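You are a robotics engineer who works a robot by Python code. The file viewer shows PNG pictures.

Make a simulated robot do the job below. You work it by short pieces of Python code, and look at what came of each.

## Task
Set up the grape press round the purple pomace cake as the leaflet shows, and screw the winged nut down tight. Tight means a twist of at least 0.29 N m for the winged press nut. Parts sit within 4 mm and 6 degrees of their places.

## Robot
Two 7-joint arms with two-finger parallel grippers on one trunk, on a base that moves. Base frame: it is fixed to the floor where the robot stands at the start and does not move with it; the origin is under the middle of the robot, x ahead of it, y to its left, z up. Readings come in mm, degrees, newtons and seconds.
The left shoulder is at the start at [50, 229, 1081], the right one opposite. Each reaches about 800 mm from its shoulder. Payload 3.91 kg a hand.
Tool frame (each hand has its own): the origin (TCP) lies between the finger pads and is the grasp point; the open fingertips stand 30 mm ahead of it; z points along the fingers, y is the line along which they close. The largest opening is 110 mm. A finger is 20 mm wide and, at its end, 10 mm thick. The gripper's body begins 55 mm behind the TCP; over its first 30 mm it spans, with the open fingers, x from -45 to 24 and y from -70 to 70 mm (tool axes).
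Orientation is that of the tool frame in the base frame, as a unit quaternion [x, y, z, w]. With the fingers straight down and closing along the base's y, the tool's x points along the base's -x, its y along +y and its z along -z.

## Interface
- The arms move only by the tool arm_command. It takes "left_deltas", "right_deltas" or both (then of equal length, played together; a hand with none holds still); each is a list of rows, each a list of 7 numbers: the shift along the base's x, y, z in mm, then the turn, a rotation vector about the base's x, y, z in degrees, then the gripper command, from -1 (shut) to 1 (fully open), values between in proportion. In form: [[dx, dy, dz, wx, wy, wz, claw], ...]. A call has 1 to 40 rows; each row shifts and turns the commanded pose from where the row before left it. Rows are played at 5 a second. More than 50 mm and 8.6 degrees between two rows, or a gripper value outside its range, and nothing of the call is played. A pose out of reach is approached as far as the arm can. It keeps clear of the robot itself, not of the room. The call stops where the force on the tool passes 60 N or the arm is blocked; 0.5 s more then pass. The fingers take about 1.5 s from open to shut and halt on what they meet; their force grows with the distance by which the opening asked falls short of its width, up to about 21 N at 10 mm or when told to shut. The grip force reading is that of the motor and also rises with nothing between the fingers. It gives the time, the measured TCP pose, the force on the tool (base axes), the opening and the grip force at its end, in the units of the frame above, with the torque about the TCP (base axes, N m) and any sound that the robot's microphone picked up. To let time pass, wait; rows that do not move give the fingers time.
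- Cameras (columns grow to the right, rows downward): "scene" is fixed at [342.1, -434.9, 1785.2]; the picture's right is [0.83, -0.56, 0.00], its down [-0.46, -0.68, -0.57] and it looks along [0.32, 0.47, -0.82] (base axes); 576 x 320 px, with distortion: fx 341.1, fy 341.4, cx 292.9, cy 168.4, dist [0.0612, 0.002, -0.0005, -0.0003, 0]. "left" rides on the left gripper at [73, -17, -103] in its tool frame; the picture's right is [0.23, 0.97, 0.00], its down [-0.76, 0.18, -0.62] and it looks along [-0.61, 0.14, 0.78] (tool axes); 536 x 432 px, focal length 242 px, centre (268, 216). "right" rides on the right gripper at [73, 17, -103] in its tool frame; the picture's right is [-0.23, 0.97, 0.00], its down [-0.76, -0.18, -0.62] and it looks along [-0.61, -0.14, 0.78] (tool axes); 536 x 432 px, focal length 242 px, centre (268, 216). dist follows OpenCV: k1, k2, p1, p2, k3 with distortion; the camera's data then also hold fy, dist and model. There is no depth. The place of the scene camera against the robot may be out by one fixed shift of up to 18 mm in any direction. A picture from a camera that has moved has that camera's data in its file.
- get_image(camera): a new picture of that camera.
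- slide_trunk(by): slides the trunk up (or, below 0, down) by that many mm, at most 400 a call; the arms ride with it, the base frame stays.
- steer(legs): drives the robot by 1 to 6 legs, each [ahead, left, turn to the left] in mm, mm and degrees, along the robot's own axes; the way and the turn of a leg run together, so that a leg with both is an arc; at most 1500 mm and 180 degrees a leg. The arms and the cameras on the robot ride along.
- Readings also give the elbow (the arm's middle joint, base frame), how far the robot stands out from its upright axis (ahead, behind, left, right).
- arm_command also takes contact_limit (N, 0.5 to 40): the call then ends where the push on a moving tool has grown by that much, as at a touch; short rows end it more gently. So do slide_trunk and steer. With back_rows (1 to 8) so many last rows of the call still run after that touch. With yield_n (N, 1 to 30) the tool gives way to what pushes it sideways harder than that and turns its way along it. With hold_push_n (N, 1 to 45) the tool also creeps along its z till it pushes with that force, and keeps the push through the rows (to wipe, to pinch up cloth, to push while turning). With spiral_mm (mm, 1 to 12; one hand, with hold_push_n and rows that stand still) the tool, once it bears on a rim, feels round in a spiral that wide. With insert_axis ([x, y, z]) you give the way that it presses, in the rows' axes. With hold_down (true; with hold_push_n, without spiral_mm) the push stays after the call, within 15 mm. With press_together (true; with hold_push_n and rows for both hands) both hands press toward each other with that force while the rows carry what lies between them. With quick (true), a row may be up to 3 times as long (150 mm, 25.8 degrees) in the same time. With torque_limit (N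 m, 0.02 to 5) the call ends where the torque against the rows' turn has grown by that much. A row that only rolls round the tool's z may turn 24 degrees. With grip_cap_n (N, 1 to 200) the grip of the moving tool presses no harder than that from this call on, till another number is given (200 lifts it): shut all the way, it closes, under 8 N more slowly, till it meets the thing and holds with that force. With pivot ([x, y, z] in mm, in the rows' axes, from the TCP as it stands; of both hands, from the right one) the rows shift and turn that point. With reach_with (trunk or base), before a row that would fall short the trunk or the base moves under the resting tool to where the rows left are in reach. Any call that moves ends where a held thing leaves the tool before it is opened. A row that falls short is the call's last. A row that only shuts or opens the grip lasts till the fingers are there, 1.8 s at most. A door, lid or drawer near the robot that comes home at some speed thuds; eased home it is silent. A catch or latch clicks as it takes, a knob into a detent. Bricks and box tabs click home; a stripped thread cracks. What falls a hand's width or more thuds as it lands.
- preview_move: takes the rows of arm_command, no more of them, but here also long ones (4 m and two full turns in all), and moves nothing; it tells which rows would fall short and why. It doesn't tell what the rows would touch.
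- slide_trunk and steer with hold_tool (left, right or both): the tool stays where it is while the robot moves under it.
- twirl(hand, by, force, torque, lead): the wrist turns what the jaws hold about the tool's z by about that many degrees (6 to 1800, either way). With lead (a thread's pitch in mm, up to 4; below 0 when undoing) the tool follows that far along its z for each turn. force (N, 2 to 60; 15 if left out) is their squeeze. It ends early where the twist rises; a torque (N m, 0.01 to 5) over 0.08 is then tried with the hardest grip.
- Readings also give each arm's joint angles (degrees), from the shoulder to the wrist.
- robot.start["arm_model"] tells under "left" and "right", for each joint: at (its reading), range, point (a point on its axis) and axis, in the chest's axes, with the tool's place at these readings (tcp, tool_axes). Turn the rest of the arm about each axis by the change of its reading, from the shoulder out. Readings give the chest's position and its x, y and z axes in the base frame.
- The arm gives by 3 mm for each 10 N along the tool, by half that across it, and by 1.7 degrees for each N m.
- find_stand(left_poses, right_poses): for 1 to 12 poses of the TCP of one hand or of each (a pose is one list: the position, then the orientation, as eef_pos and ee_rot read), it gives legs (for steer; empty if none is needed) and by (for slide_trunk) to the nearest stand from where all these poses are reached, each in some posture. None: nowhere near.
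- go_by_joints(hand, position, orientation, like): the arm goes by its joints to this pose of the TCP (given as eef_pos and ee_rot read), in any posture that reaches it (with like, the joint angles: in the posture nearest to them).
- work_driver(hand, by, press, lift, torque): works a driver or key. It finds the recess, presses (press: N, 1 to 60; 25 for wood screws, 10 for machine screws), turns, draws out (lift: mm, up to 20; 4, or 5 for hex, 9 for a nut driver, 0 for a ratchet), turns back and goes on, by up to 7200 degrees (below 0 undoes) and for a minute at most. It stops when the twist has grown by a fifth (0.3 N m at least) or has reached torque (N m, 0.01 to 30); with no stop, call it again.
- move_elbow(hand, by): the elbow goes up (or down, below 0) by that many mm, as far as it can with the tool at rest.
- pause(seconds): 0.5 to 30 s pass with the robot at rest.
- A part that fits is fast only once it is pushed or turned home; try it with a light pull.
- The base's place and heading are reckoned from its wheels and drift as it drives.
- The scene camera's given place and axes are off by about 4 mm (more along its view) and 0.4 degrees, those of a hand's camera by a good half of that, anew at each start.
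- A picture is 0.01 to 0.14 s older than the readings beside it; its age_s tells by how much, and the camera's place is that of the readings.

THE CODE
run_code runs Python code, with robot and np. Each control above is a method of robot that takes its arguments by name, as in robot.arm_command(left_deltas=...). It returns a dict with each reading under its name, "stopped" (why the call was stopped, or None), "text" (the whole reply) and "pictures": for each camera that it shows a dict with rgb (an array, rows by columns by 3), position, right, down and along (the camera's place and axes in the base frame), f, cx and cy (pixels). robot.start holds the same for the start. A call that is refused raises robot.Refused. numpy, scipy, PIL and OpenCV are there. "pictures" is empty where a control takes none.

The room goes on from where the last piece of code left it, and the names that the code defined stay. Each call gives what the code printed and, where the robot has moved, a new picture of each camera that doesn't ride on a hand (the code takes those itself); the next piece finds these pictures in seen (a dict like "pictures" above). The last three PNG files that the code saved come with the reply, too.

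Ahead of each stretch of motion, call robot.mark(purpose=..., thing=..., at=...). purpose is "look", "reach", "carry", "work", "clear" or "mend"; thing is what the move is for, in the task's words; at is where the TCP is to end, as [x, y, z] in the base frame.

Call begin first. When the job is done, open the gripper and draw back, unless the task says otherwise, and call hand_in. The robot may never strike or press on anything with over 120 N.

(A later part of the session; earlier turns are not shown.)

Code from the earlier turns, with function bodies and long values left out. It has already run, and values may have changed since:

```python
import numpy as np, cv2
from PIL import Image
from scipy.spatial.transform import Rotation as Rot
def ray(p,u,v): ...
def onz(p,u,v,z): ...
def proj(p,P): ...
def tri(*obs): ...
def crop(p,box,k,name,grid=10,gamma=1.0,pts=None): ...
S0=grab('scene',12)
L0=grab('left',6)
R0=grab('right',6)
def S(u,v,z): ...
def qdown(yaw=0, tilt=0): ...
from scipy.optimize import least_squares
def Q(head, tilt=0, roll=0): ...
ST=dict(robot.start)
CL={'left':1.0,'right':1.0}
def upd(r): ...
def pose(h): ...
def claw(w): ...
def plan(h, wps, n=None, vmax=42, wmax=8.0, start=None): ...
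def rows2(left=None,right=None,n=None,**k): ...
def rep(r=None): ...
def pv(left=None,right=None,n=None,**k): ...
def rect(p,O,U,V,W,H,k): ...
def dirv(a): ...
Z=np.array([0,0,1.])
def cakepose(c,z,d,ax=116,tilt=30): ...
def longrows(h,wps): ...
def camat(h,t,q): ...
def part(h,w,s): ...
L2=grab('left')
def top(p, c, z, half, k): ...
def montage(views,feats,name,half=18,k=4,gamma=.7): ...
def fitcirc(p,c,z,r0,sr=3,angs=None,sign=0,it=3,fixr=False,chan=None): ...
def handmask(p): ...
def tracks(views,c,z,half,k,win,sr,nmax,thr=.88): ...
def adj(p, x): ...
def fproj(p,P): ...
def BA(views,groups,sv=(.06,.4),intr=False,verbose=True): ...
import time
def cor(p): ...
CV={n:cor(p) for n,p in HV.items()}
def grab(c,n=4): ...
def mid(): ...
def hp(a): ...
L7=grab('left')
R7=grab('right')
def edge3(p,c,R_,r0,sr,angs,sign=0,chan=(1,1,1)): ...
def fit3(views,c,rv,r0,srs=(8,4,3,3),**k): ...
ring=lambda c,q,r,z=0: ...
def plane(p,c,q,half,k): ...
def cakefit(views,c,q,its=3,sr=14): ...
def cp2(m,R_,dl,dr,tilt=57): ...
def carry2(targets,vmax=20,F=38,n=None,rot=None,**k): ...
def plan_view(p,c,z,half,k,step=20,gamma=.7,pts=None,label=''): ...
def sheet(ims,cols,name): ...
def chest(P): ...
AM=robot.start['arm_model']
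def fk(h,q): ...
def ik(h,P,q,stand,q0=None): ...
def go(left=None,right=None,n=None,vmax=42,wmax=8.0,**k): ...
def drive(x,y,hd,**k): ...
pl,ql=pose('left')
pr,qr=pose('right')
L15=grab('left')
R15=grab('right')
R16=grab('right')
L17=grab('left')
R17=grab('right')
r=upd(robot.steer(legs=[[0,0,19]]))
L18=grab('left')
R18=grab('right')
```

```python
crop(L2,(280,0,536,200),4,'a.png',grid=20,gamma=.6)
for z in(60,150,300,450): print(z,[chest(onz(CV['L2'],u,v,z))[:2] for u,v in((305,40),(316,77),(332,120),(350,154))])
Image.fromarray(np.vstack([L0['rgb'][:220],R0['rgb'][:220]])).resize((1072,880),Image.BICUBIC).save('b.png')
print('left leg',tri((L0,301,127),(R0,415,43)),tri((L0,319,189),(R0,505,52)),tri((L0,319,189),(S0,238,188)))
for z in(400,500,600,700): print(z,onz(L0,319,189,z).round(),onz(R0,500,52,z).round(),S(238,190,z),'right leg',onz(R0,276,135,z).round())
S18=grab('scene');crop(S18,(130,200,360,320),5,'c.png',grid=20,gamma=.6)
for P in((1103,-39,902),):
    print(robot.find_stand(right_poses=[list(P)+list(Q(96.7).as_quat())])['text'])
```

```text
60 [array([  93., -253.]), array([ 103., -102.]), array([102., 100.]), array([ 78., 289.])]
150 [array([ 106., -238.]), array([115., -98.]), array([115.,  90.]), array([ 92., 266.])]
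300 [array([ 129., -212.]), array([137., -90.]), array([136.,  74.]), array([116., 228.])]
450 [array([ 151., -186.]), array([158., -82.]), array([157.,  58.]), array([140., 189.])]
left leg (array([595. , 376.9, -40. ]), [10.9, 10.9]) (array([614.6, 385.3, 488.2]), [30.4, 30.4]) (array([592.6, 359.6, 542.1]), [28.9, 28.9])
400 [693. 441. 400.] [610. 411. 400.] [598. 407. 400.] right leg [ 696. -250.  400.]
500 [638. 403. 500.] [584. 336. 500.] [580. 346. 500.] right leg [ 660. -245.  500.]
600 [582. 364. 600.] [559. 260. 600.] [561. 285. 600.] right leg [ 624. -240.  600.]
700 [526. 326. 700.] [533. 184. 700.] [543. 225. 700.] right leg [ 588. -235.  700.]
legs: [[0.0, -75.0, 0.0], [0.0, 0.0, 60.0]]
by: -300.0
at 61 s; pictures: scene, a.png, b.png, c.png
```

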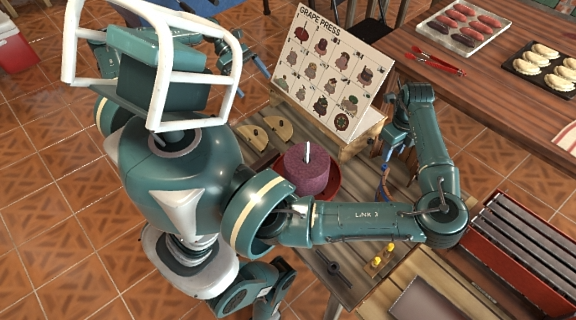

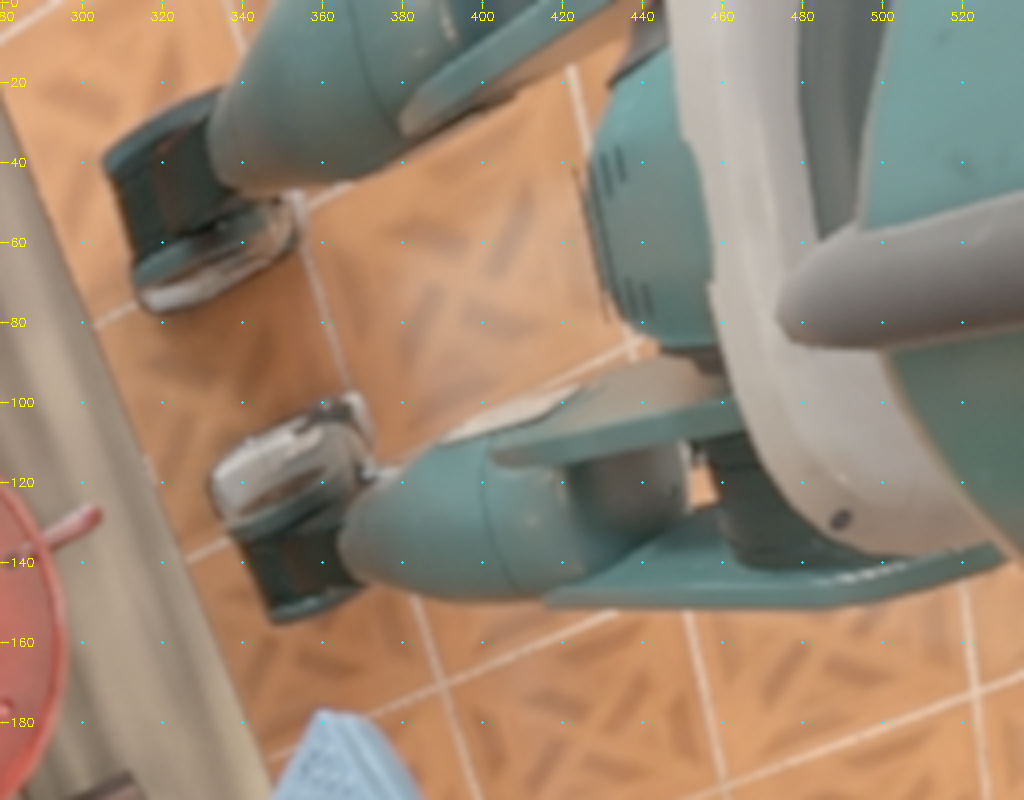

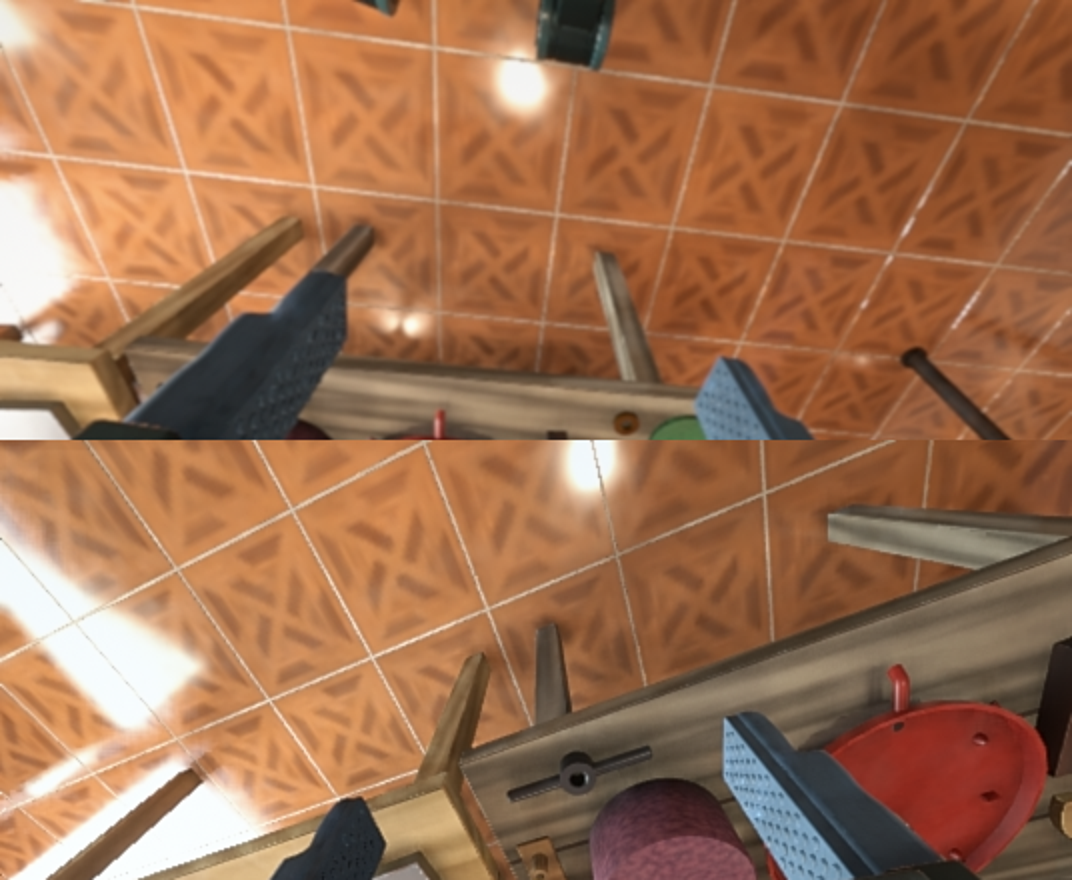

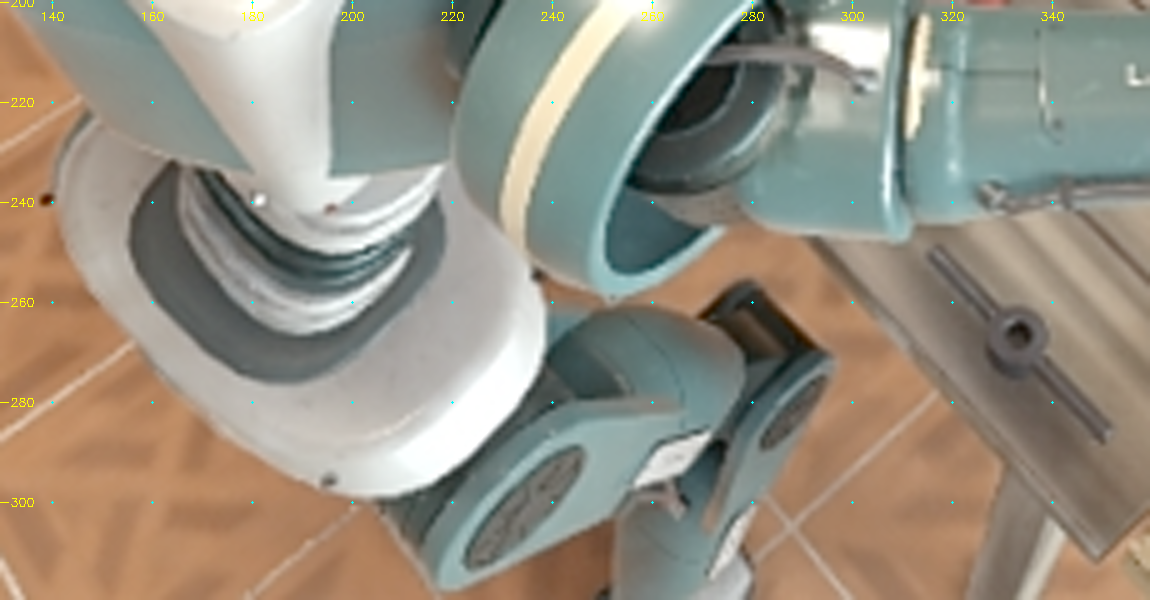

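```python
def pinposes(stand):
    B=Rot.from_euler('z',stand[3],degrees=True);o={}
    for h in('left','right'):
        L=[]
        for q in([110,5,0,30,0,0,0],[0,90,-90,30,0,0,0],[-15,20,0,30,0,0,0],[150,20,0,30,0,0,0],[-60,20,0,30,0,0,0]):
            p,R_,e=fk(h,q);L.append([float(v) for v in list(B.apply(p)+stand[:3])+list((B*Rot.from_matrix(R_)).as_quat())])
        o[h+'_poses']=L
    return o
print(np.array(pinposes(np.array([0,0,0,0.]))['right_poses'])[:,:3].round())
B0=Rot.from_euler('z',16.2,degrees=True);t0=time.time()
for d in((0,0),(-75,0),(-75,-75)):
    for t in(0,30,60):
        for by in(100,0,-100,-200):
            if t==0 and (d!=(0,0)): continue
            s=np.r_[B0.apply([d[0],d[1],by])+[364.7,41.3,1182.6],16.2+t]
            r=robot.find_stand(**pinposes(s));print(d,t,by,s.round(),r['text'].replace('\n',' '),round(time.time()-t0))
            if time.time()-t0>100: break
        if time.time()-t0>100: break
    if time.time()-t0>100: break
```

```text
[[ 662. -294.  486.]
 [  50. -973. -248.]
 [ 108. -484. -740.]
 [ 185. -484.  730.]
 [-432. -484. -564.]]
(0, 0) 0 100 [ 365.   41. 1283.   16.] legs: None by: None 0
(0, 0) 0 0 [ 365.   41. 1183.   16.] legs: None by: None 0
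(0, 0) 0 -100 [ 365.   41. 1083.   16.] legs: None by: None 1
(0, 0) 0 -200 [365.  41. 983.  16.] legs: None by: None 1
(0, 0) 30 100 [ 365.   41. 1283.   46.] legs: None by: None 1
(0, 0) 30 0 [ 365.   41. 1183.   46.] legs: None by: None 1
(0, 0) 30 -100 [ 365.   41. 1083.   46.] legs: None by: None 2
(0, 0) 30 -200 [365.  41. 983.  46.] legs: None by: None 2
(0, 0) 60 100 [ 365.   41. 1283.   76.] legs: None by: None 2
(0, 0) 60 0 [ 365.   41. 1183.   76.] legs: None by: None 2
(0, 0) 60 -100 [ 365.   41. 1083.   76.] legs: None by: None 2
(0, 0) 60 -200 [365.  41. 983.  76.] legs: None by: None 3
(-75, 0) 30 100 [ 293.   20. 1283.   46.] legs: None by: None 3
(-75, 0) 30 0 [ 293.   20. 1183.   46.] legs: None by: None 3
(-75, 0) 30 -100 [ 293.   20. 1083.   46.] legs: None by: None 3
(-75, 0) 30 -200 [293.  20. 983.  46.] legs: None by: None 4
(-75, 0) 60 100 [ 293.   20. 1283.   76.] legs: None by: None 4
(-75, 0) 60 0 [ 293.   20. 1183.   76.] legs: None by: None 4
(-75, 0) 60 -100 [ 293.   20. 1083.   76.] legs: None by: None 4
(-75, 0) 60 -200 [293.  20. 983.  76.] legs: None by: None 4
(-75, -75) 30 100 [ 314.  -52. 1283.   46.] legs: None by: None 5
(-75, -75) 30 0 [ 314.  -52. 1183.   46.] legs: None by: None 5
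(-75, -75) 30 -100 [ 314.  -52. 1083.   46.] legs: None by: None 5
(-75, -75) 30 -200 [314. -52. 983.  46.] legs: None by: None 5
(-75, -75) 60 100 [ 314.  -52. 1283.   76.] legs: None by: None 6
(-75, -75) 60 0 [ 314.  -52. 1183.   76.] legs: None by: None 6
(-75, -75) 60 -100 [ 314.  -52. 1083.   76.] legs: None by: None 6
(-75, -75) 60 -200 [314. -52. 983.  76.] legs: None by: None 6
at 61 s; pictures: scene
```

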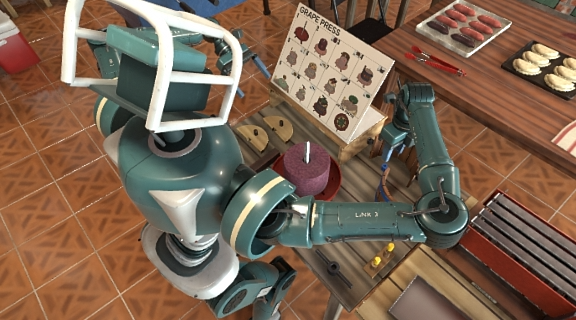

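```python
def pinposes(stand,qs):
    B=Rot.from_euler('z',stand[3],degrees=True);o={}
    for h in('left','right'):
        L=[]
        for q in qs:
            p,R_,e=fk(h,q);L.append([float(v) for v in list(B.apply(p)+stand[:3])+list((B*Rot.from_matrix(R_)).as_quat())])
        o[h+'_poses']=L
    return o
def ask(d,t,by,qs):
    s=np.r_[B0.apply([d[0],d[1],by])+[364.7,41.3,1182.6],16.2+t]
    r=robot.find_stand(**pinposes(s,qs));print(d,t,by,s.round(),r['text'].replace('\n',' '))
for e in(35,50):
    QS=([95,25,-90,e,-90,10,0],[90,100,-90,e,-90,10,0],[-15,25,-10,e,-90,10,0],[150,25,-30,e,-90,10,0])
    for q in QS: print(fk('right',q)[0].round(),end=' ');ask((0,0),0,0,[q])
    ask((-225,0),30,0,QS[:2]);ask((-225,0),30,0,QS)
```

```text
[ 823. -277.   35.] (0, 0) 0 0 [ 365.   41. 1183.   16.] legs: None by: None
[ 204. -988.  -33.] (0, 0) 0 0 [ 365.   41. 1183.   16.] legs: None by: None
[ 136. -460. -735.] (0, 0) 0 0 [ 365.   41. 1183.   16.] legs: [] by: -200.0
[ 214. -379.  742.] (0, 0) 0 0 [ 365.   41. 1183.   16.] legs: [] by: 100.0
(-225, 0) 30 0 [ 149.  -21. 1183.   46.] legs: None by: None
(-225, 0) 30 0 [ 149.  -21. 1183.   46.] legs: None by: None
[ 789. -154.   32.] (0, 0) 0 0 [ 365.   41. 1183.   16.] legs: [] by: 0.0
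[ 314. -924.  -33.] (0, 0) 0 0 [ 365.   41. 1183.   16.] legs: [] by: 0.0
[ 246. -410. -695.] (0, 0) 0 0 [ 365.   41. 1183.   16.] legs: [] by: -100.0
[ 115. -301.  738.] (0, 0) 0 0 [ 365.   41. 1183.   16.] legs: [] by: 100.0
(-225, 0) 30 0 [ 149.  -21. 1183.   46.] legs: [[-75.0, 75.0, 0.0], [0.0, 0.0, 30.0]] by: 0.0
(-225, 0) 30 0 [ 149.  -21. 1183.   46.] legs: [[-75.0, 75.0, 0.0], [0.0, 0.0, 30.0]] by: 0.0
at 61 s; pictures: scene
```

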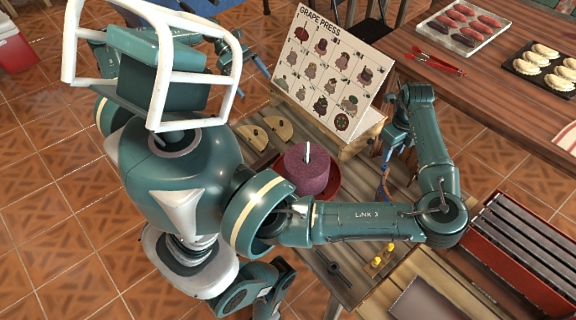

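```python
for X in(1250,1300,1400,1600): print(X,robot.find_stand(right_poses=[[X,-100,1183]+list(Q(0,90).as_quat())])['text'].replace('\n',' '))
e=44
QS=([95,30,-90,e,-90,10,0],[90,100,-90,e,-90,10,0],[90,65,-90,e,-90,10,0],[90,-10,-90,e,-90,10,0],[50,30,-90,e,-90,10,0],[135,30,-90,e,-90,10,0])
for d in((0,0),(0,-75),(-75,0),(-75,-75),(-75,75)):
    for t in(0,30,60):
        for by in(100,0,-100,-200):
            if t==0 and (d!=(0,0)): continue
            ask(d,t,by,QS)
```

```text
1250 legs: [[0.0, 0.0, 15.0]] by: -100.0
1300 legs: [[-75.0, -150.0, 0.0], [0.0, 0.0, 60.0]] by: -100.0
1400 legs: None by: None
1600 legs: None by: None
(0, 0) 0 100 [ 365.   41. 1283.   16.] legs: None by: None
(0, 0) 0 0 [ 365.   41. 1183.   16.] legs: None by: None
(0, 0) 0 -100 [ 365.   41. 1083.   16.] legs: None by: None
(0, 0) 0 -200 [365.  41. 983.  16.] legs: None by: None
(0, 0) 30 100 [ 365.   41. 1283.   46.] legs: None by: None
(0, 0) 30 0 [ 365.   41. 1183.   46.] legs: None by: None
(0, 0) 30 -100 [ 365.   41. 1083.   46.] legs: None by: None
(0, 0) 30 -200 [365.  41. 983.  46.] legs: None by: None
(0, 0) 60 100 [ 365.   41. 1283.   76.] legs: None by: None
(0, 0) 60 0 [ 365.   41. 1183.   76.] legs: None by: None
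(0, 0) 60 -100 [ 365.   41. 1083.   76.] legs: None by: None
(0, 0) 60 -200 [365.  41. 983.  76.] legs: None by: None
(0, -75) 30 100 [ 386.  -31. 1283.   46.] legs: None by: None
(0, -75) 30 0 [ 386.  -31. 1183.   46.] legs: None by: None
(0, -75) 30 -100 [ 386.  -31. 1083.   46.] legs: None by: None
(0, -75) 30 -200 [386. -31. 983.  46.] legs: None by: None
(0, -75) 60 100 [ 386.  -31. 1283.   76.] legs: None by: None
(0, -75) 60 0 [ 386.  -31. 1183.   76.] legs: None by: None
(0, -75) 60 -100 [ 386.  -31. 1083.   76.] legs: None by: None
(0, -75) 60 -200 [386. -31. 983.  76.] legs: None by: None
(-75, 0) 30 100 [ 293.   20. 1283.   46.] legs: None by: None
(-75, 0) 30 0 [ 293.   20. 1183.   46.] legs: None by: None
(-75, 0) 30 -100 [ 293.   20. 1083.   46.] legs: None by: None
(-75, 0) 30 -200 [293.  20. 983.  46.] legs: None by: None
(-75, 0) 60 100 [ 293.   20. 1283.   76.] legs: None by: None
(-75, 0) 60 0 [ 293.   20. 1183.   76.] legs: None by: None
(-75, 0) 60 -100 [ 293.   20. 1083.   76.] legs: None by: None
(-75, 0) 60 -200 [293.  20. 983.  76.] legs: None by: None
(-75, -75) 30 100 [ 314.  -52. 1283.   46.] legs: None by: None
(-75, -75) 30 0 [ 314.  -52. 1183.   46.] legs: None by: None
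(-75, -75) 30 -100 [ 314.  -52. 1083.   46.] legs: None by: None
(-75, -75) 30 -200 [314. -52. 983.  46.] legs: None by: None
(-75, -75) 60 100 [ 314.  -52. 1283.   76.] legs: None by: None
(-75, -75) 60 0 [ 314.  -52. 1183.   76.] legs: None by: None
(-75, -75) 60 -100 [ 314.  -52. 1083.   76.] legs: None by: None
(-75, -75) 60 -200 [314. -52. 983.  76.] legs: None by: None
(-75, 75) 30 100 [ 272.   92. 1283.   46.] legs: None by: None
(-75, 75) 30 0 [ 272.   92. 1183.   46.] legs: None by: None
(-75, 75) 30 -100 [ 272.   92. 1083.   46.] legs: None by: None
(-75, 75) 30 -200 [272.  92. 983.  46.] legs: None by: None
(-75, 75) 60 100 [ 272.   92. 1283.   76.] legs: None by: None
(-75, 75) 60 0 [ 272.   92. 1183.   76.] legs: None by: None
(-75, 75) 60 -100 [ 272.   92. 1083.   76.] legs: None by: None
(-75, 75) 60 -200 [272.  92. 983.  76.] legs: None by: None
at 61 s; pictures: scene
```

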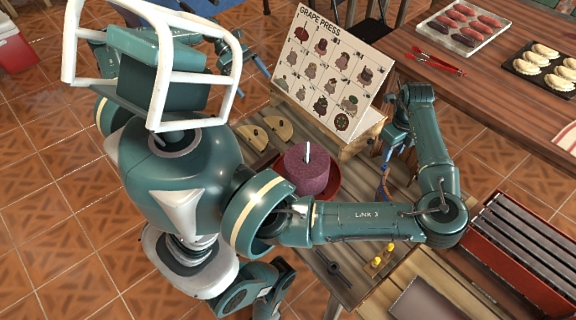

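```python
go(right=[((985,-205,1120),Q(81.7),None)],vmax=35)
r=upd(robot.slide_trunk(by=-110));print(r['stopped'])
r=upd(robot.steer(legs=[[0,0,15]]));rep(r)
L19=grab('left');R19=grab('right')
Image.fromarray(np.vstack([L19['rgb'][:280],R19['rgb'][:280]])).resize((1072,1120),Image.BICUBIC).save('a.png')
pv(right=[((1103,-39,950),Q(96.7),None),((1103,-39,902),None,None),((1100,-40,930),None,None),((1030,-55,1040),None,None),((900,-50,1060),None,None),((826,89,1060),None,None),((826,89,942),None,None)])
```

```text
stopped: None | t 62.3
left [ 706.5  357.3 1054.6] z [ 0.21  -0.814 -0.541] x [ 0.139 -0.523  0.841] F [-0.6, -0.8, 0.1] T [0.0, 0.03, -0.01] w 110.0 0.3 
   J [80.3, 72.1, -82.8, 106.2, -40.2, 62.5, -72.0] elb [375.0, 585.0, 1163.5]
right [ 985.1 -206.1 1120. ] z [-0.003  0.    -1.   ] x [ 0.142  0.99  -0.   ] F [0.2, 0.0, 0.5] T [0.03, 0.01, 0.01] w 39.9 0.1 
   J [110.1, 53.6, -98.8, 68.5, -81.5, 101.4, -50.7] elb [723.6, -341.0, 1245.7]
base [368.8, 40.7, 16.2] chest [364.6, 41.2, 1182.6]
>> right joints allow a turn about the tool's z of: [220.0, -120.0]
>> stops so far: 2
None
stopped: None | t 65.6
left [610.5 436.8 945.9] z [ 0.426 -0.725 -0.542] x [ 0.276 -0.466  0.841] F [-0.3, 0.4, 0.0] T [0.0, 0.01, 0.02] w 110.0 0.1 
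   J [81.1, 72.1, -83.7, 106.3, -39.9, 62.4, -72.0] elb [229.3, 565.8, 1055.5]
right [1028.   -29.5 1008.5] z [ 0.    -0.003 -1.   ] x [-0.127  0.992 -0.003] F [0.2, 0.8, -0.1] T [0.02, -0.01, 0.0] w 39.9 0.0 
   J [111.3, 53.5, -100.7, 68.7, -80.7, 100.8, -50.7] elb [814.1, -232.0, 1139.1]
base [363.4, 40.3, 31.8] chest [363.8, 42.1, 1070.9]
>> stops so far: 2
22 rows: every row is in reach
at 66 s; pictures: scene, a.png
```

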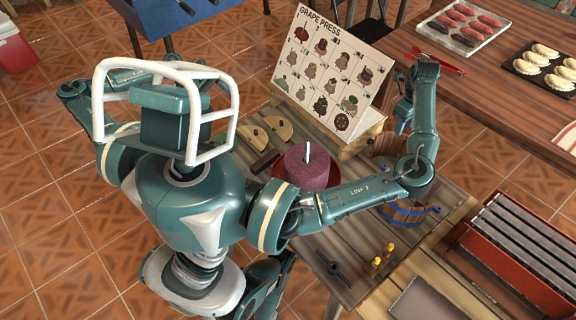

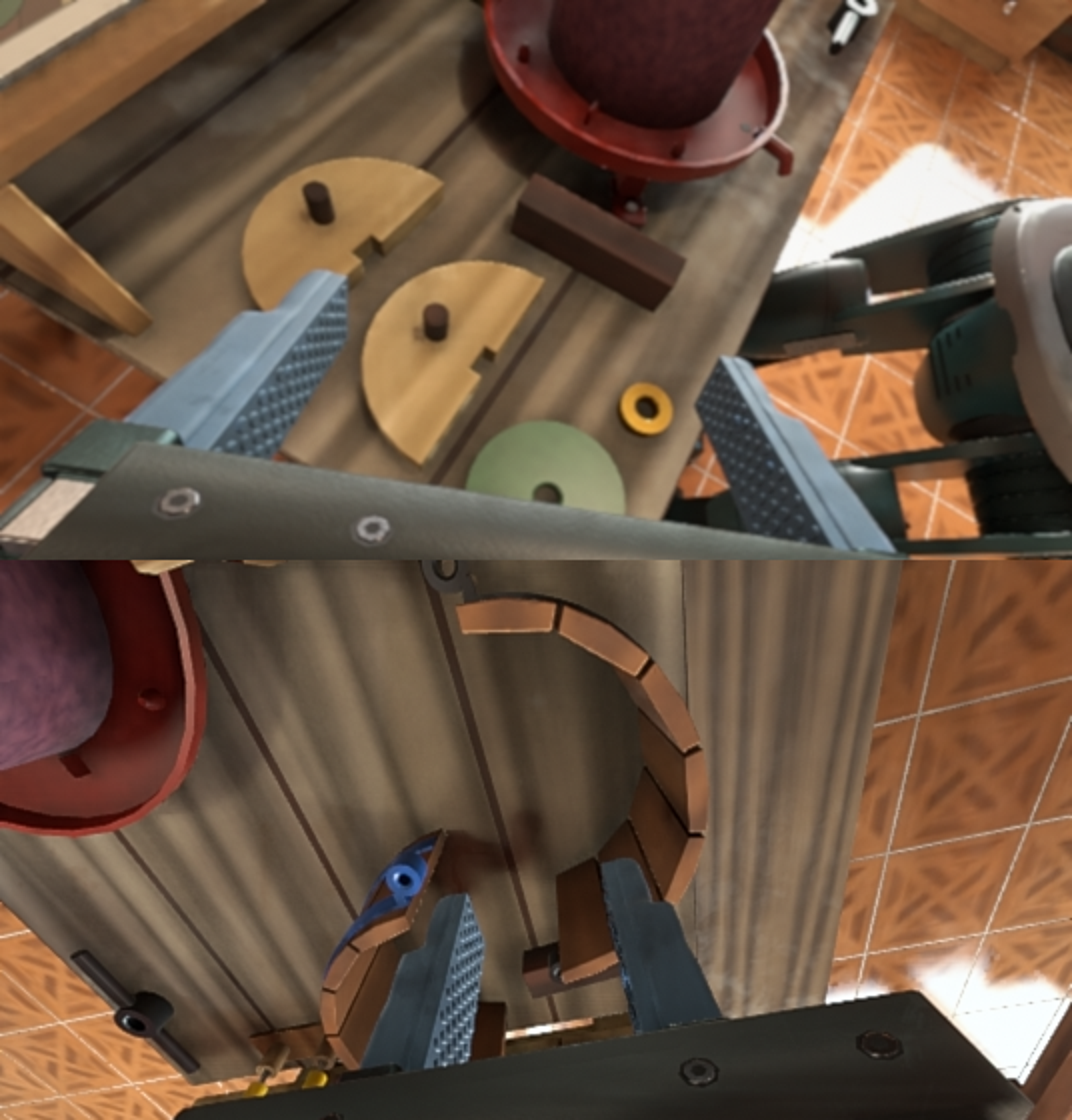

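```python
sheet([plan_view(R19,(1030,-45),886,115,5,step=10,label='R19')],1,'a.png')
sheet([plan_view(p,(925,-190),886,100,3.5,step=10,label=n) for n,p in(('R15',R15),('R16',R16),('R17',R17),('R18',R18))],2,'b.png')
```

```text
at 66 s; pictures: a.png, b.png
```

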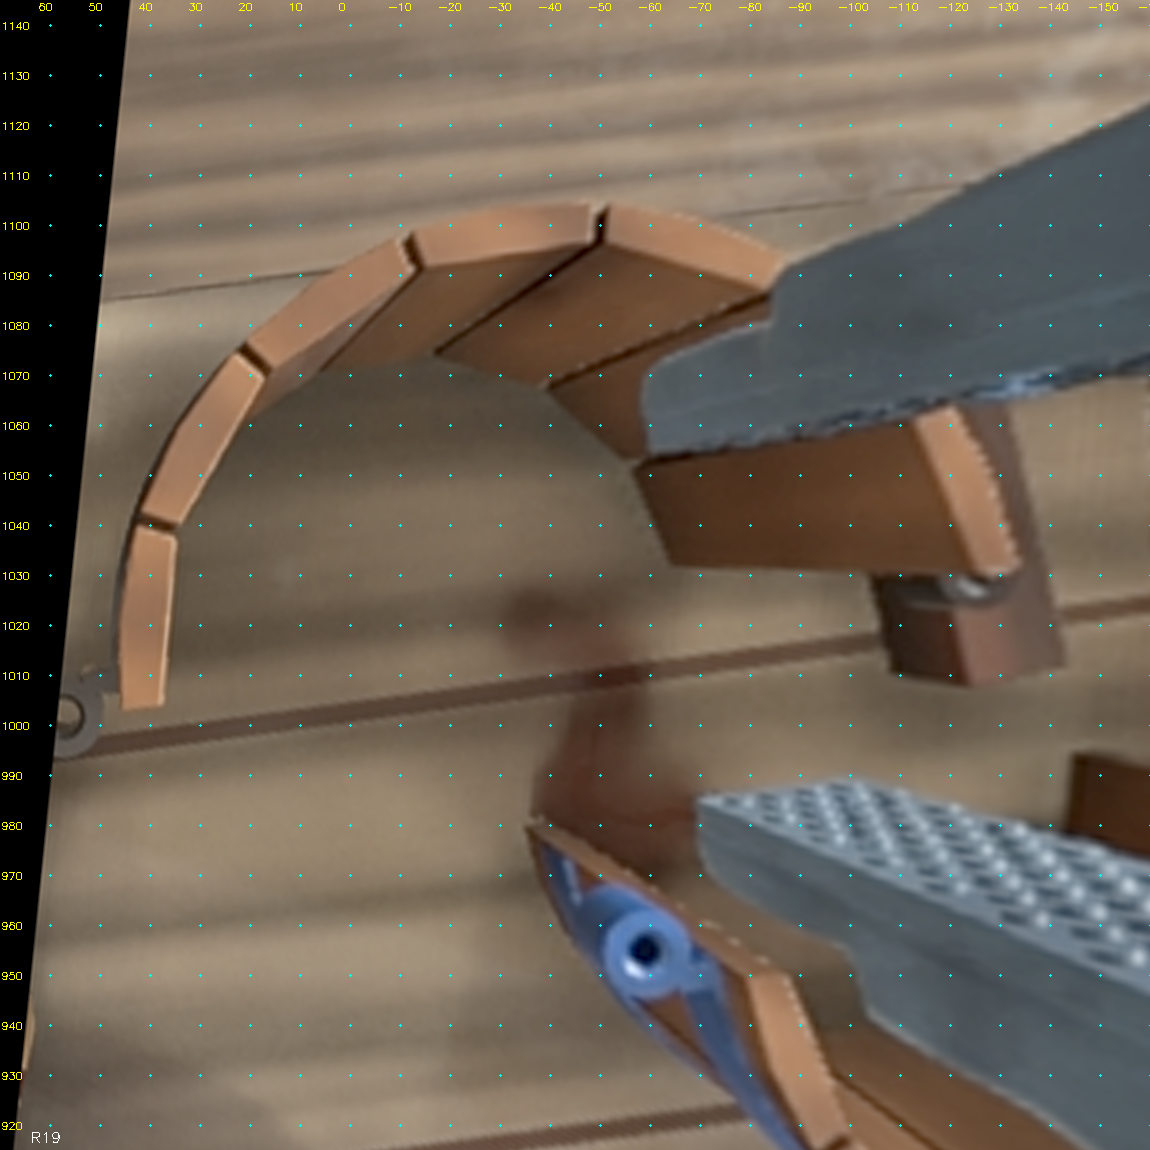

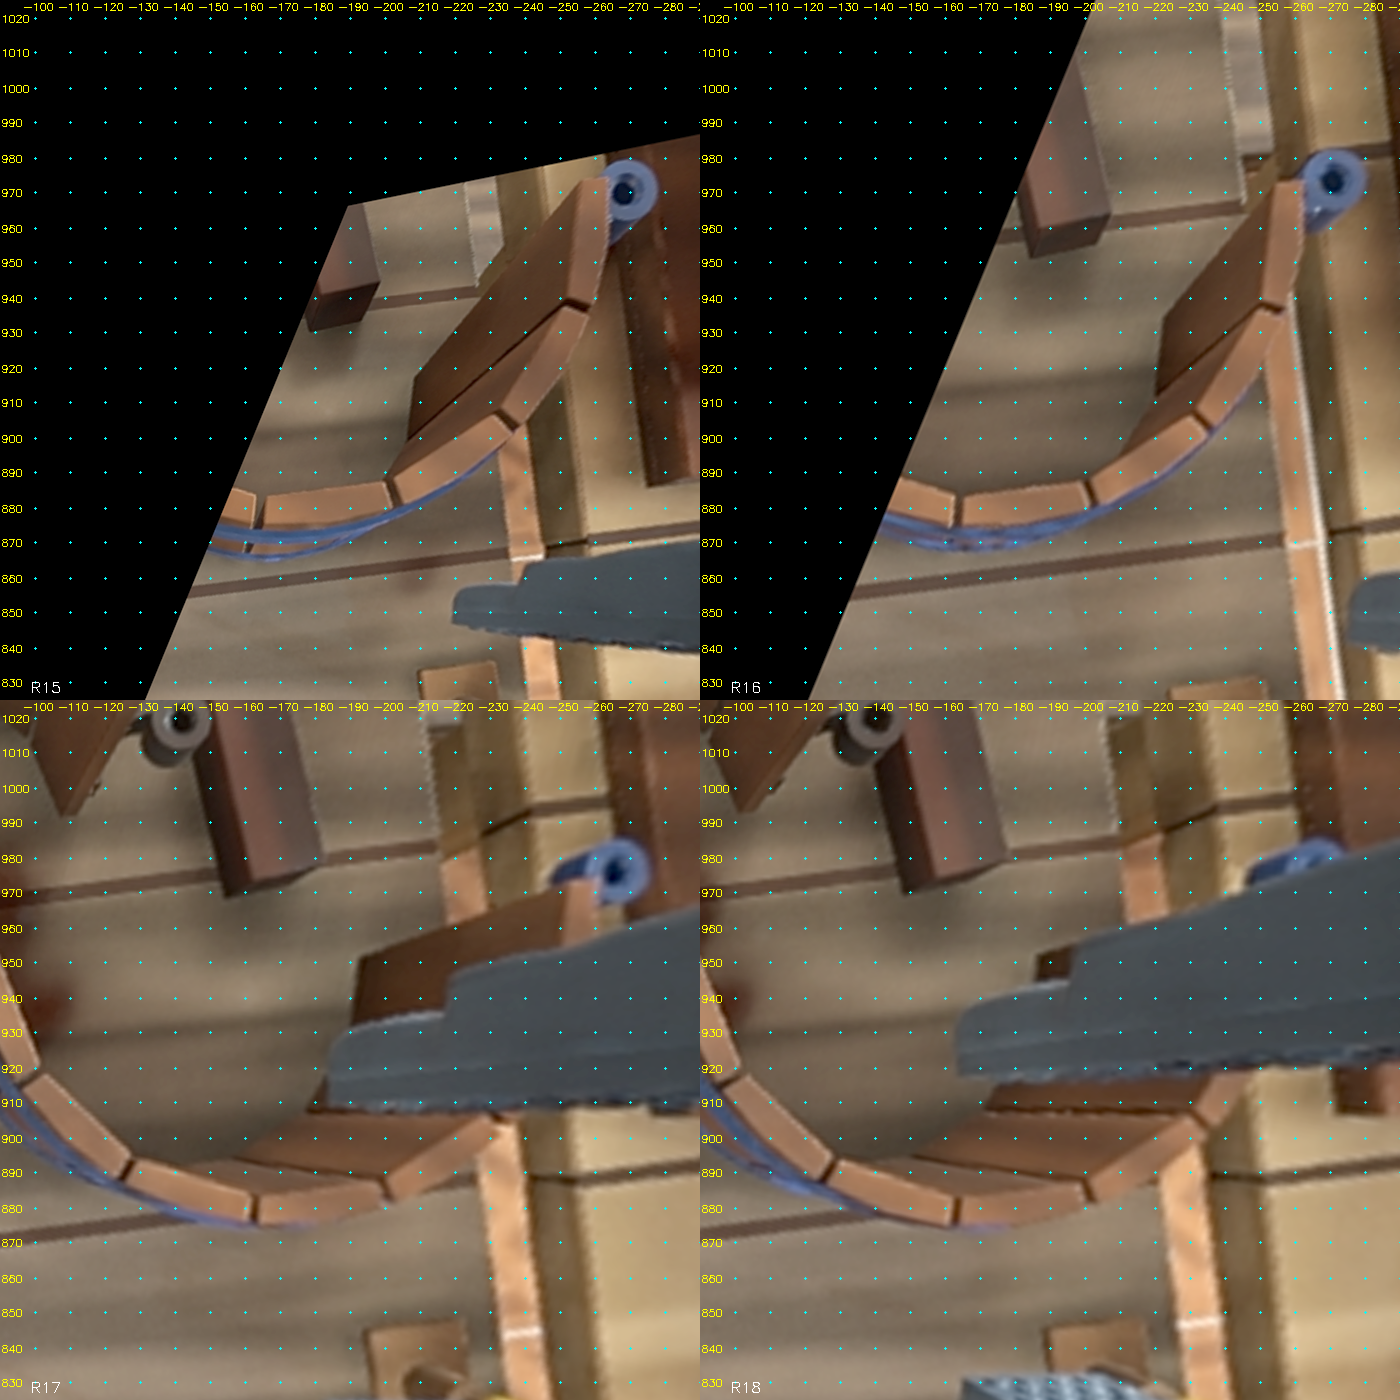

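```python
def grip(h,w=None,**k):
    c=-1.0 if w is None else claw(w)
    r=upd(robot.arm_command(**{h+'_deltas':[[0,0,0,0,0,0,c]]},**k));CL[h]=c;rep(r);return r
def show(*ps,name='a.png',gamma=.8,h=280):
    a=np.vstack([p['rgb'][:h] for p in ps]);a=(255*(a/255.)**gamma).astype('u1');Image.fromarray(a).resize((a.shape[1]*2,a.shape[0]*2),Image.BICUBIC).save(name)
go(right=[((1094,-31,945),Q(98.8),claw(32)),((1098.2,-31,901.5),None,None)],vmax=25)
R20=grab('right');print(R20['tcp'])
show(R20)
t=R20['tcp'];q=R20['rot']
sheet([plan_view(R20,(1070,-45),886.5,100,5,step=10,pts=[t+q.apply([sx*10,sy*16,15]) for sx in(-1,1) for sy in(-1,0,1)])],1,'b.png')
```

```text
stopped: None | t 67.6
left [610.3 437.2 945.8] z [ 0.426 -0.725 -0.542] x [ 0.276 -0.466  0.841] F [-0.1, 0.6, 0.4] T [-0.02, -0.01, 0.0] w 110.0 0.2 
   J [81.2, 72.1, -83.7, 106.2, -39.9, 62.5, -72.0] elb [229.3, 565.8, 1055.5]
right [1098.2  -29.2  902.6] z [-0.004  0.001 -1.   ] x [-0.152  0.988  0.002] F [0.0, -0.1, -0.4] T [-0.01, -0.03, -0.01] w 34.3 0.2 
   J [96.6, 43.7, -100.9, 44.2, -81.9, 89.1, -66.9] elb [832.1, -171.5, 1096.1]
base [363.4, 40.4, 31.8] chest [363.7, 42.3, 1070.9]
>> right joints allow a turn about the tool's z of: [240.0, -100.0]
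>> stops so far: 2
[1098.63609757  -30.17198476  902.23679185]
at 68 s; pictures: scene, a.png, b.png
```

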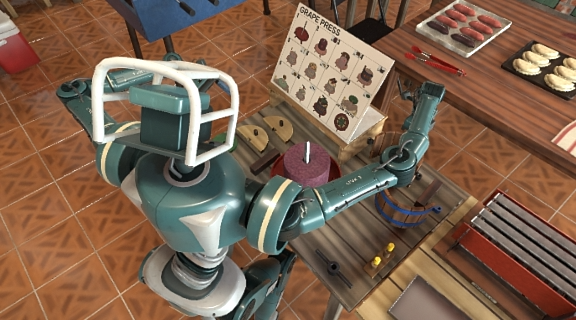

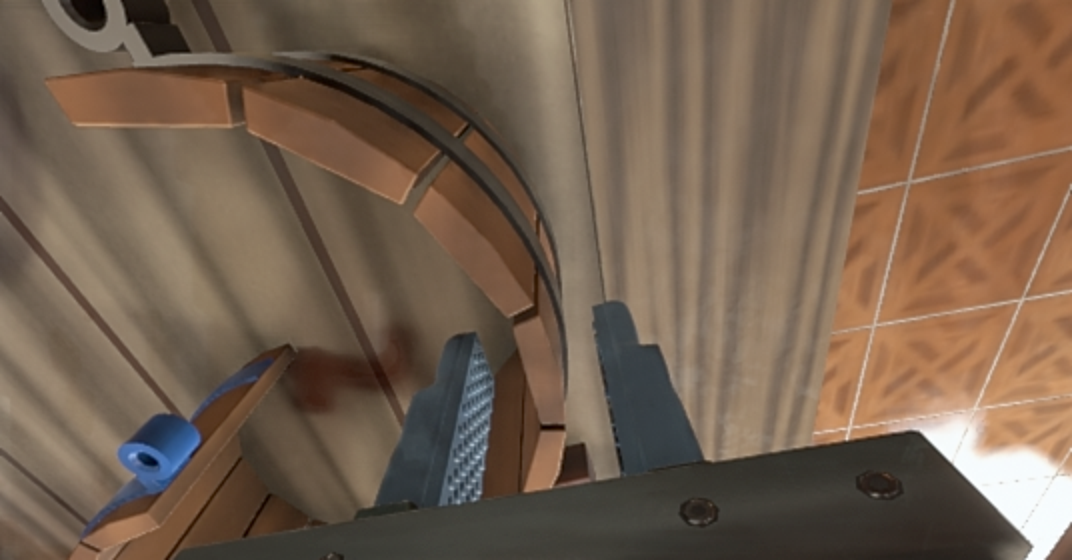

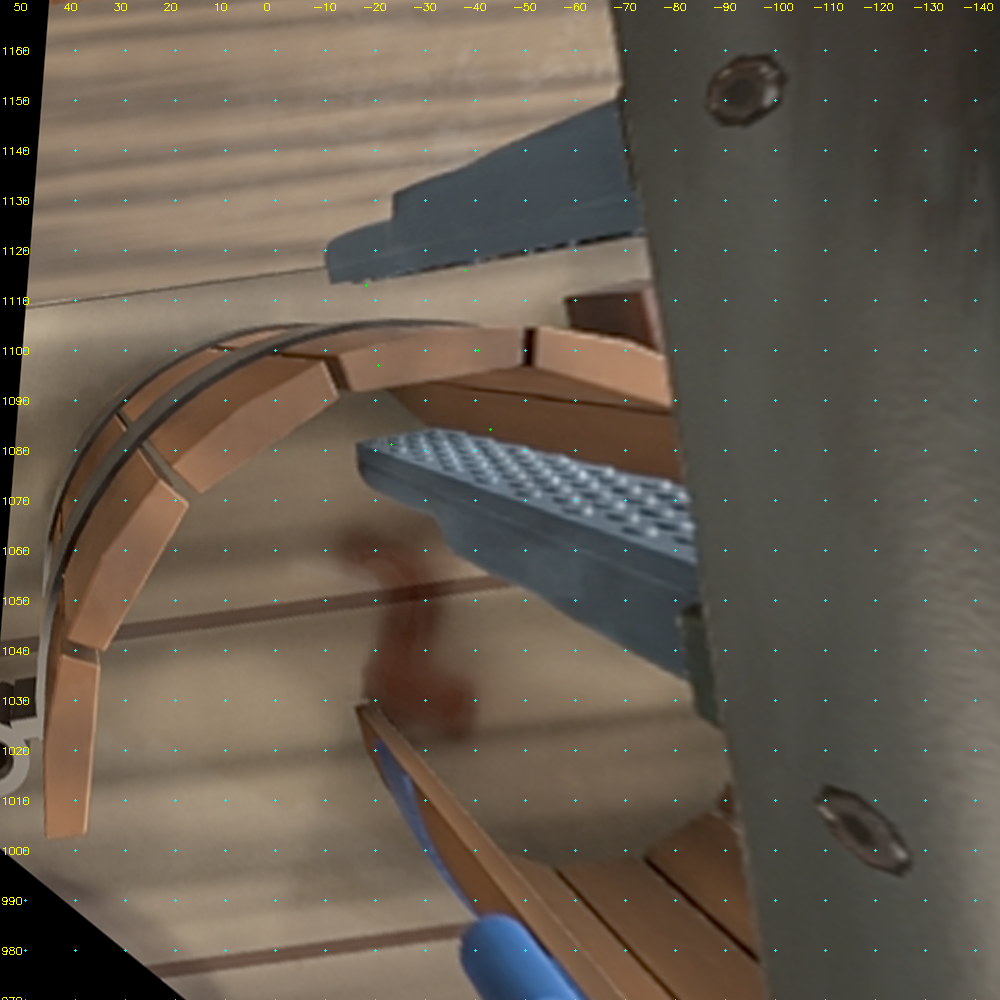

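```python
def halfedges(H=118,ri=82.5,ro=90.5,gap=.85):
    # top-face outlines of the 7 staves; origin at the centre of the underside, +x to the middle stave
    E=[]
    for i in range(7):
        a0=-90+i*180/7+gap;a1=-90+(i+1)*180/7-gap;am=(a0+a1)/2
        v=[ri*dirv(a0),ri*dirv(a1),ro*dirv(a1),(ro-.8)*dirv(am),ro*dirv(a0)];v=[p+H*Z for p in v]
        E+=[(v[j],v[(j+1)%5]) for j in range(5)]
    return E
def samp(E,n=6): return np.array([a+(b-a)*s for a,b in E for s in np.linspace(0,1,max(2,int(np.linalg.norm(b-a)/n)+1))])
HP=samp(halfedges())
def held(p0,p1,P):
    # P: points on the held thing, seen in p0; gives its motion (R,t) from p0 to p1
    g0=cv2.cvtColor(p0['rgb'],cv2.COLOR_RGB2GRAY).astype('f4');g1=cv2.cvtColor(p1['rgb'],cv2.COLOR_RGB2GRAY).astype('f4');uv=fproj(p0,P);w=6;sr=12;K=[];UV=[]
    for i,(u,v) in enumerate(uv):
        x_,y=int(round(u)),int(round(v))
        if min(x_,y)<w+sr or x_>535-w-sr: continue
        s=cv2.matchTemplate(g1[y-w-sr:y+w+sr+1,x_-w-sr:x_+w+sr+1],g0[y-w:y+w+1,x_-w:x_+w+1],cv2.TM_CCOEFF_NORMED);j,i2=np.unravel_index(s.argmax(),s.shape)
        if s.max()<.7 or min(i2,j)<1 or max(i2,j)>2*sr-1: continue
        dx=i2-sr+(s[j,i2-1]-s[j,i2+1])/2/(s[j,i2-1]+s[j,i2+1]-2*s[j,i2]);dy=j-sr+(s[j-1,i2]-s[j+1,i2])/2/(s[j-1,i2]+s[j+1,i2]-2*s[j,i2])
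        K.append(i);UV.append([u+dx,v+dy])
    print('shifts',(np.array(UV)-uv[K]).round(1).tolist())
    return K,np.array(UV)
grip('right')
R21=grab('right')
robot.mark(purpose='carry',thing='basket half with black hoops',at=[824,92,942])
go(right=[(pose('right')[0]+[-1,-2,25],None,None)],vmax=10)
R22=grab('right')
KC=np.array([1014.8,-44.4,768.5]);KQ=Rot.from_euler('z',8.8,degrees=True)
d=R22['tcp']-R20['tcp']
sheet([plan_view(R21,(1060,-25),886.5,75,5,step=10,pts=KQ.apply(HP)+KC),plan_view(R22,np.array([1060,-25])+d[:2],886.5+d[2],75,5,step=10,pts=KQ.apply(HP)+KC+d)],2,'b.png')
show(R21,R22)
```

```text
stopped: None | t 68.4
left [610.3 437.2 945.7] z [ 0.426 -0.725 -0.542] x [ 0.276 -0.466  0.841] F [-0.5, 1.0, 0.7] T [0.01, -0.02, 0.01] w 110.0 0.1 
   J [81.2, 72.1, -83.7, 106.2, -39.9, 62.5, -72.0] elb [229.3, 565.8, 1055.5]
right [1098.4  -29.3  902.9] z [-0.003  0.003 -1.   ] x [-0.152  0.988  0.003] F [0.7, 0.0, 0.2] T [0.03, -0.09, -0.03] w 9.2 21.5 
   J [96.6, 43.7, -100.9, 44.2, -82.0, 89.1, -66.9] elb [832.1, -170.1, 1097.9]
base [363.4, 40.4, 31.8] chest [363.7, 42.3, 1070.9]
>> right joints allow a turn about the tool's z of: [240.0, -100.0]
>> stops so far: 2
stopped: stopped in row 5 (right hand): the held thing left the tool; the commanded pose is now the measured one | t 69.8
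left [610.2 437.2 945.7] z [ 0.426 -0.725 -0.542] x [ 0.276 -0.466  0.841] F [0.0, 0.5, 0.0] T [-0.03, 0.0, 0.01] w 110.0 0.0 
   J [81.2, 72.1, -83.7, 106.2, -39.9, 62.5, -72.0] elb [229.3, 565.8, 1055.5]
right [1097.3  -31.5  927.7] z [-0.003  0.003 -1.   ] x [-0.152  0.988  0.003] F [0.3, -0.3, 0.0] T [0.0, -0.01, -0.02] w 0.0 16.6 
   J [99.1, 43.7, -100.6, 44.0, -82.2, 91.9, -67.1] elb [829.4, -173.0, 1107.0]
base [363.4, 40.4, 31.8] chest [363.6, 42.3, 1070.9]
>> right joints allow a turn about the tool's z of: [240.0, -100.0]
>> stops so far: 2
>> stopped in row 5 (right hand): the held thing left the tool; the commanded pose is now the measured one
at 70 s; pictures: scene, b.png, a.png
```

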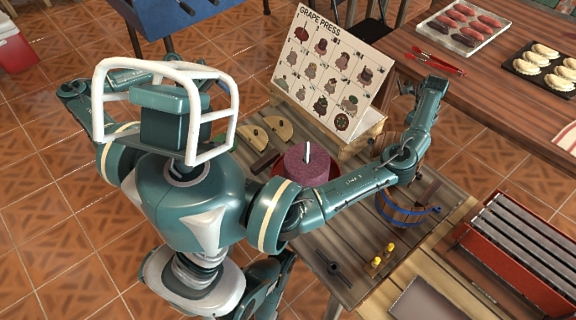

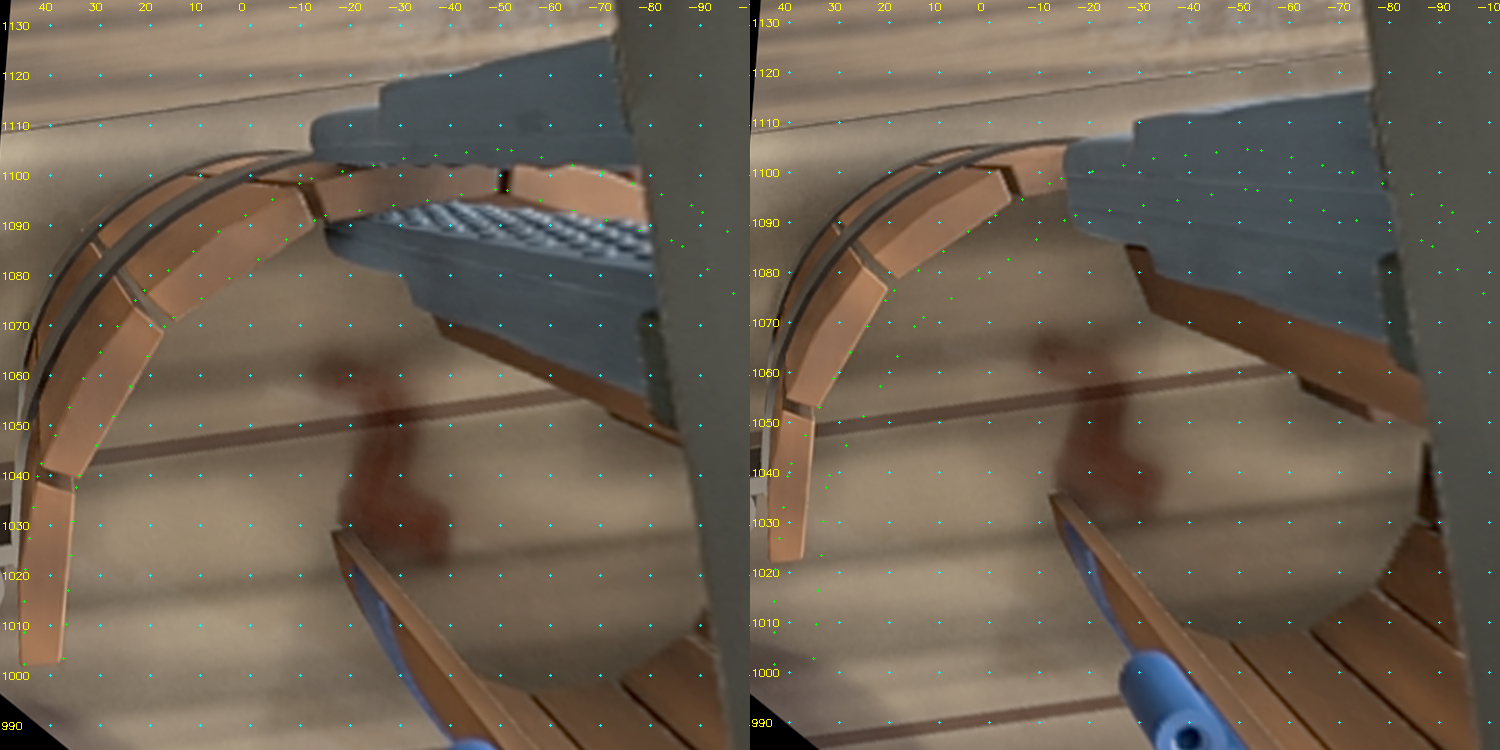

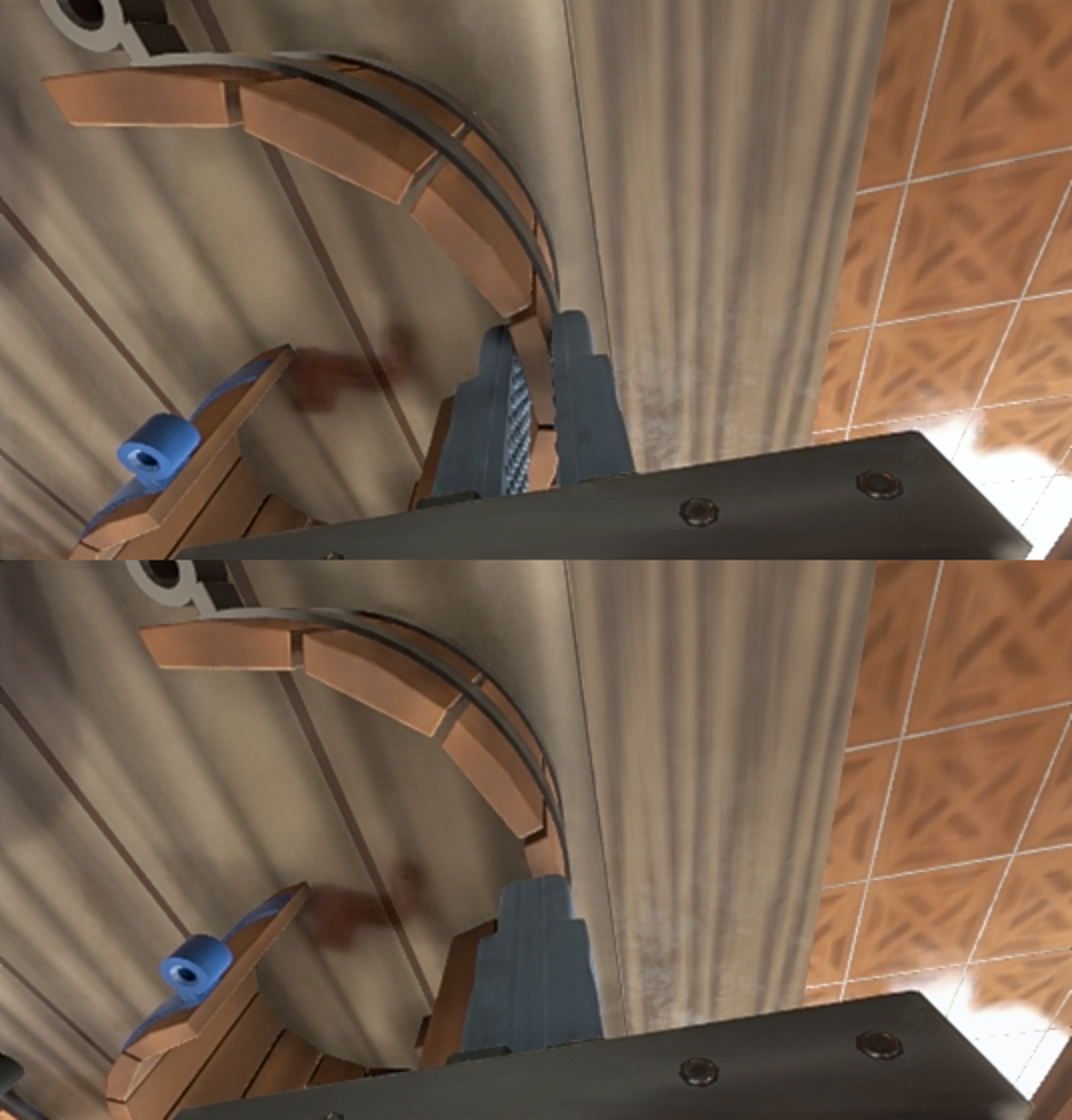

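```python
def toolray(p,u,v):
    o,d=ray(p,u,v);return p['rot'].inv().apply(o-p['tcp']),p['rot'].inv().apply(d)
for p,u,v,y in((R7,361.7,138.5,55),(R7,361.5,168,55),(R7,180,178.5,-55),(R7,192.5,201,-55),(L7,173.5,138,-55),(L7,174,168,-55),(L7,360,178,55),(L7,347.3,201.5,55)):
    o,d=toolray(p,u,v);print((o+d*(y-o[1])/d[1]).round(1))
def zoom(p,c,half,k,gamma=.6,pts=None):
    u,v=int(c[0]),int(c[1]);x0=int(np.clip(u-half,0,p['rgb'].shape[1]-2*half));y0=int(np.clip(v-half,0,p['rgb'].shape[0]-2*half))
    crop(p,(x0,y0,x0+2*half,y0+2*half),k,'/tmp/z.bmp',grid=10,gamma=gamma,pts=pts);return np.array(Image.open('/tmp/z.bmp'))
sheet([zoom(R7,(370,155),30,6),zoom(R7,(180,195),30,6),zoom(L19,(262,27),30,6),zoom(L19,(297,55),30,6),zoom(L15,(200,125),30,6),zoom(L15,(260,150),30,6),zoom(R19,(75,70),30,6),zoom(R19,(38,100),30,6)],4,'a.png')
sheet([plan_view(R22,(1060,-25),886.5,75,5,step=10,pts=KQ.apply(HP)+KC)],1,'b.png')
```

```text
[10.9 55.  28.4]
[-7.8 55.  28.2]
[ 11.  -55.   26.6]
[ -7.2 -55.   27.6]
[  8.3 -55.   31.4]
[-10.9 -55.   31.7]
[10.9 55.  25.7]
[-6.8 55.  25.7]
at 70 s; pictures: a.png, b.png
```

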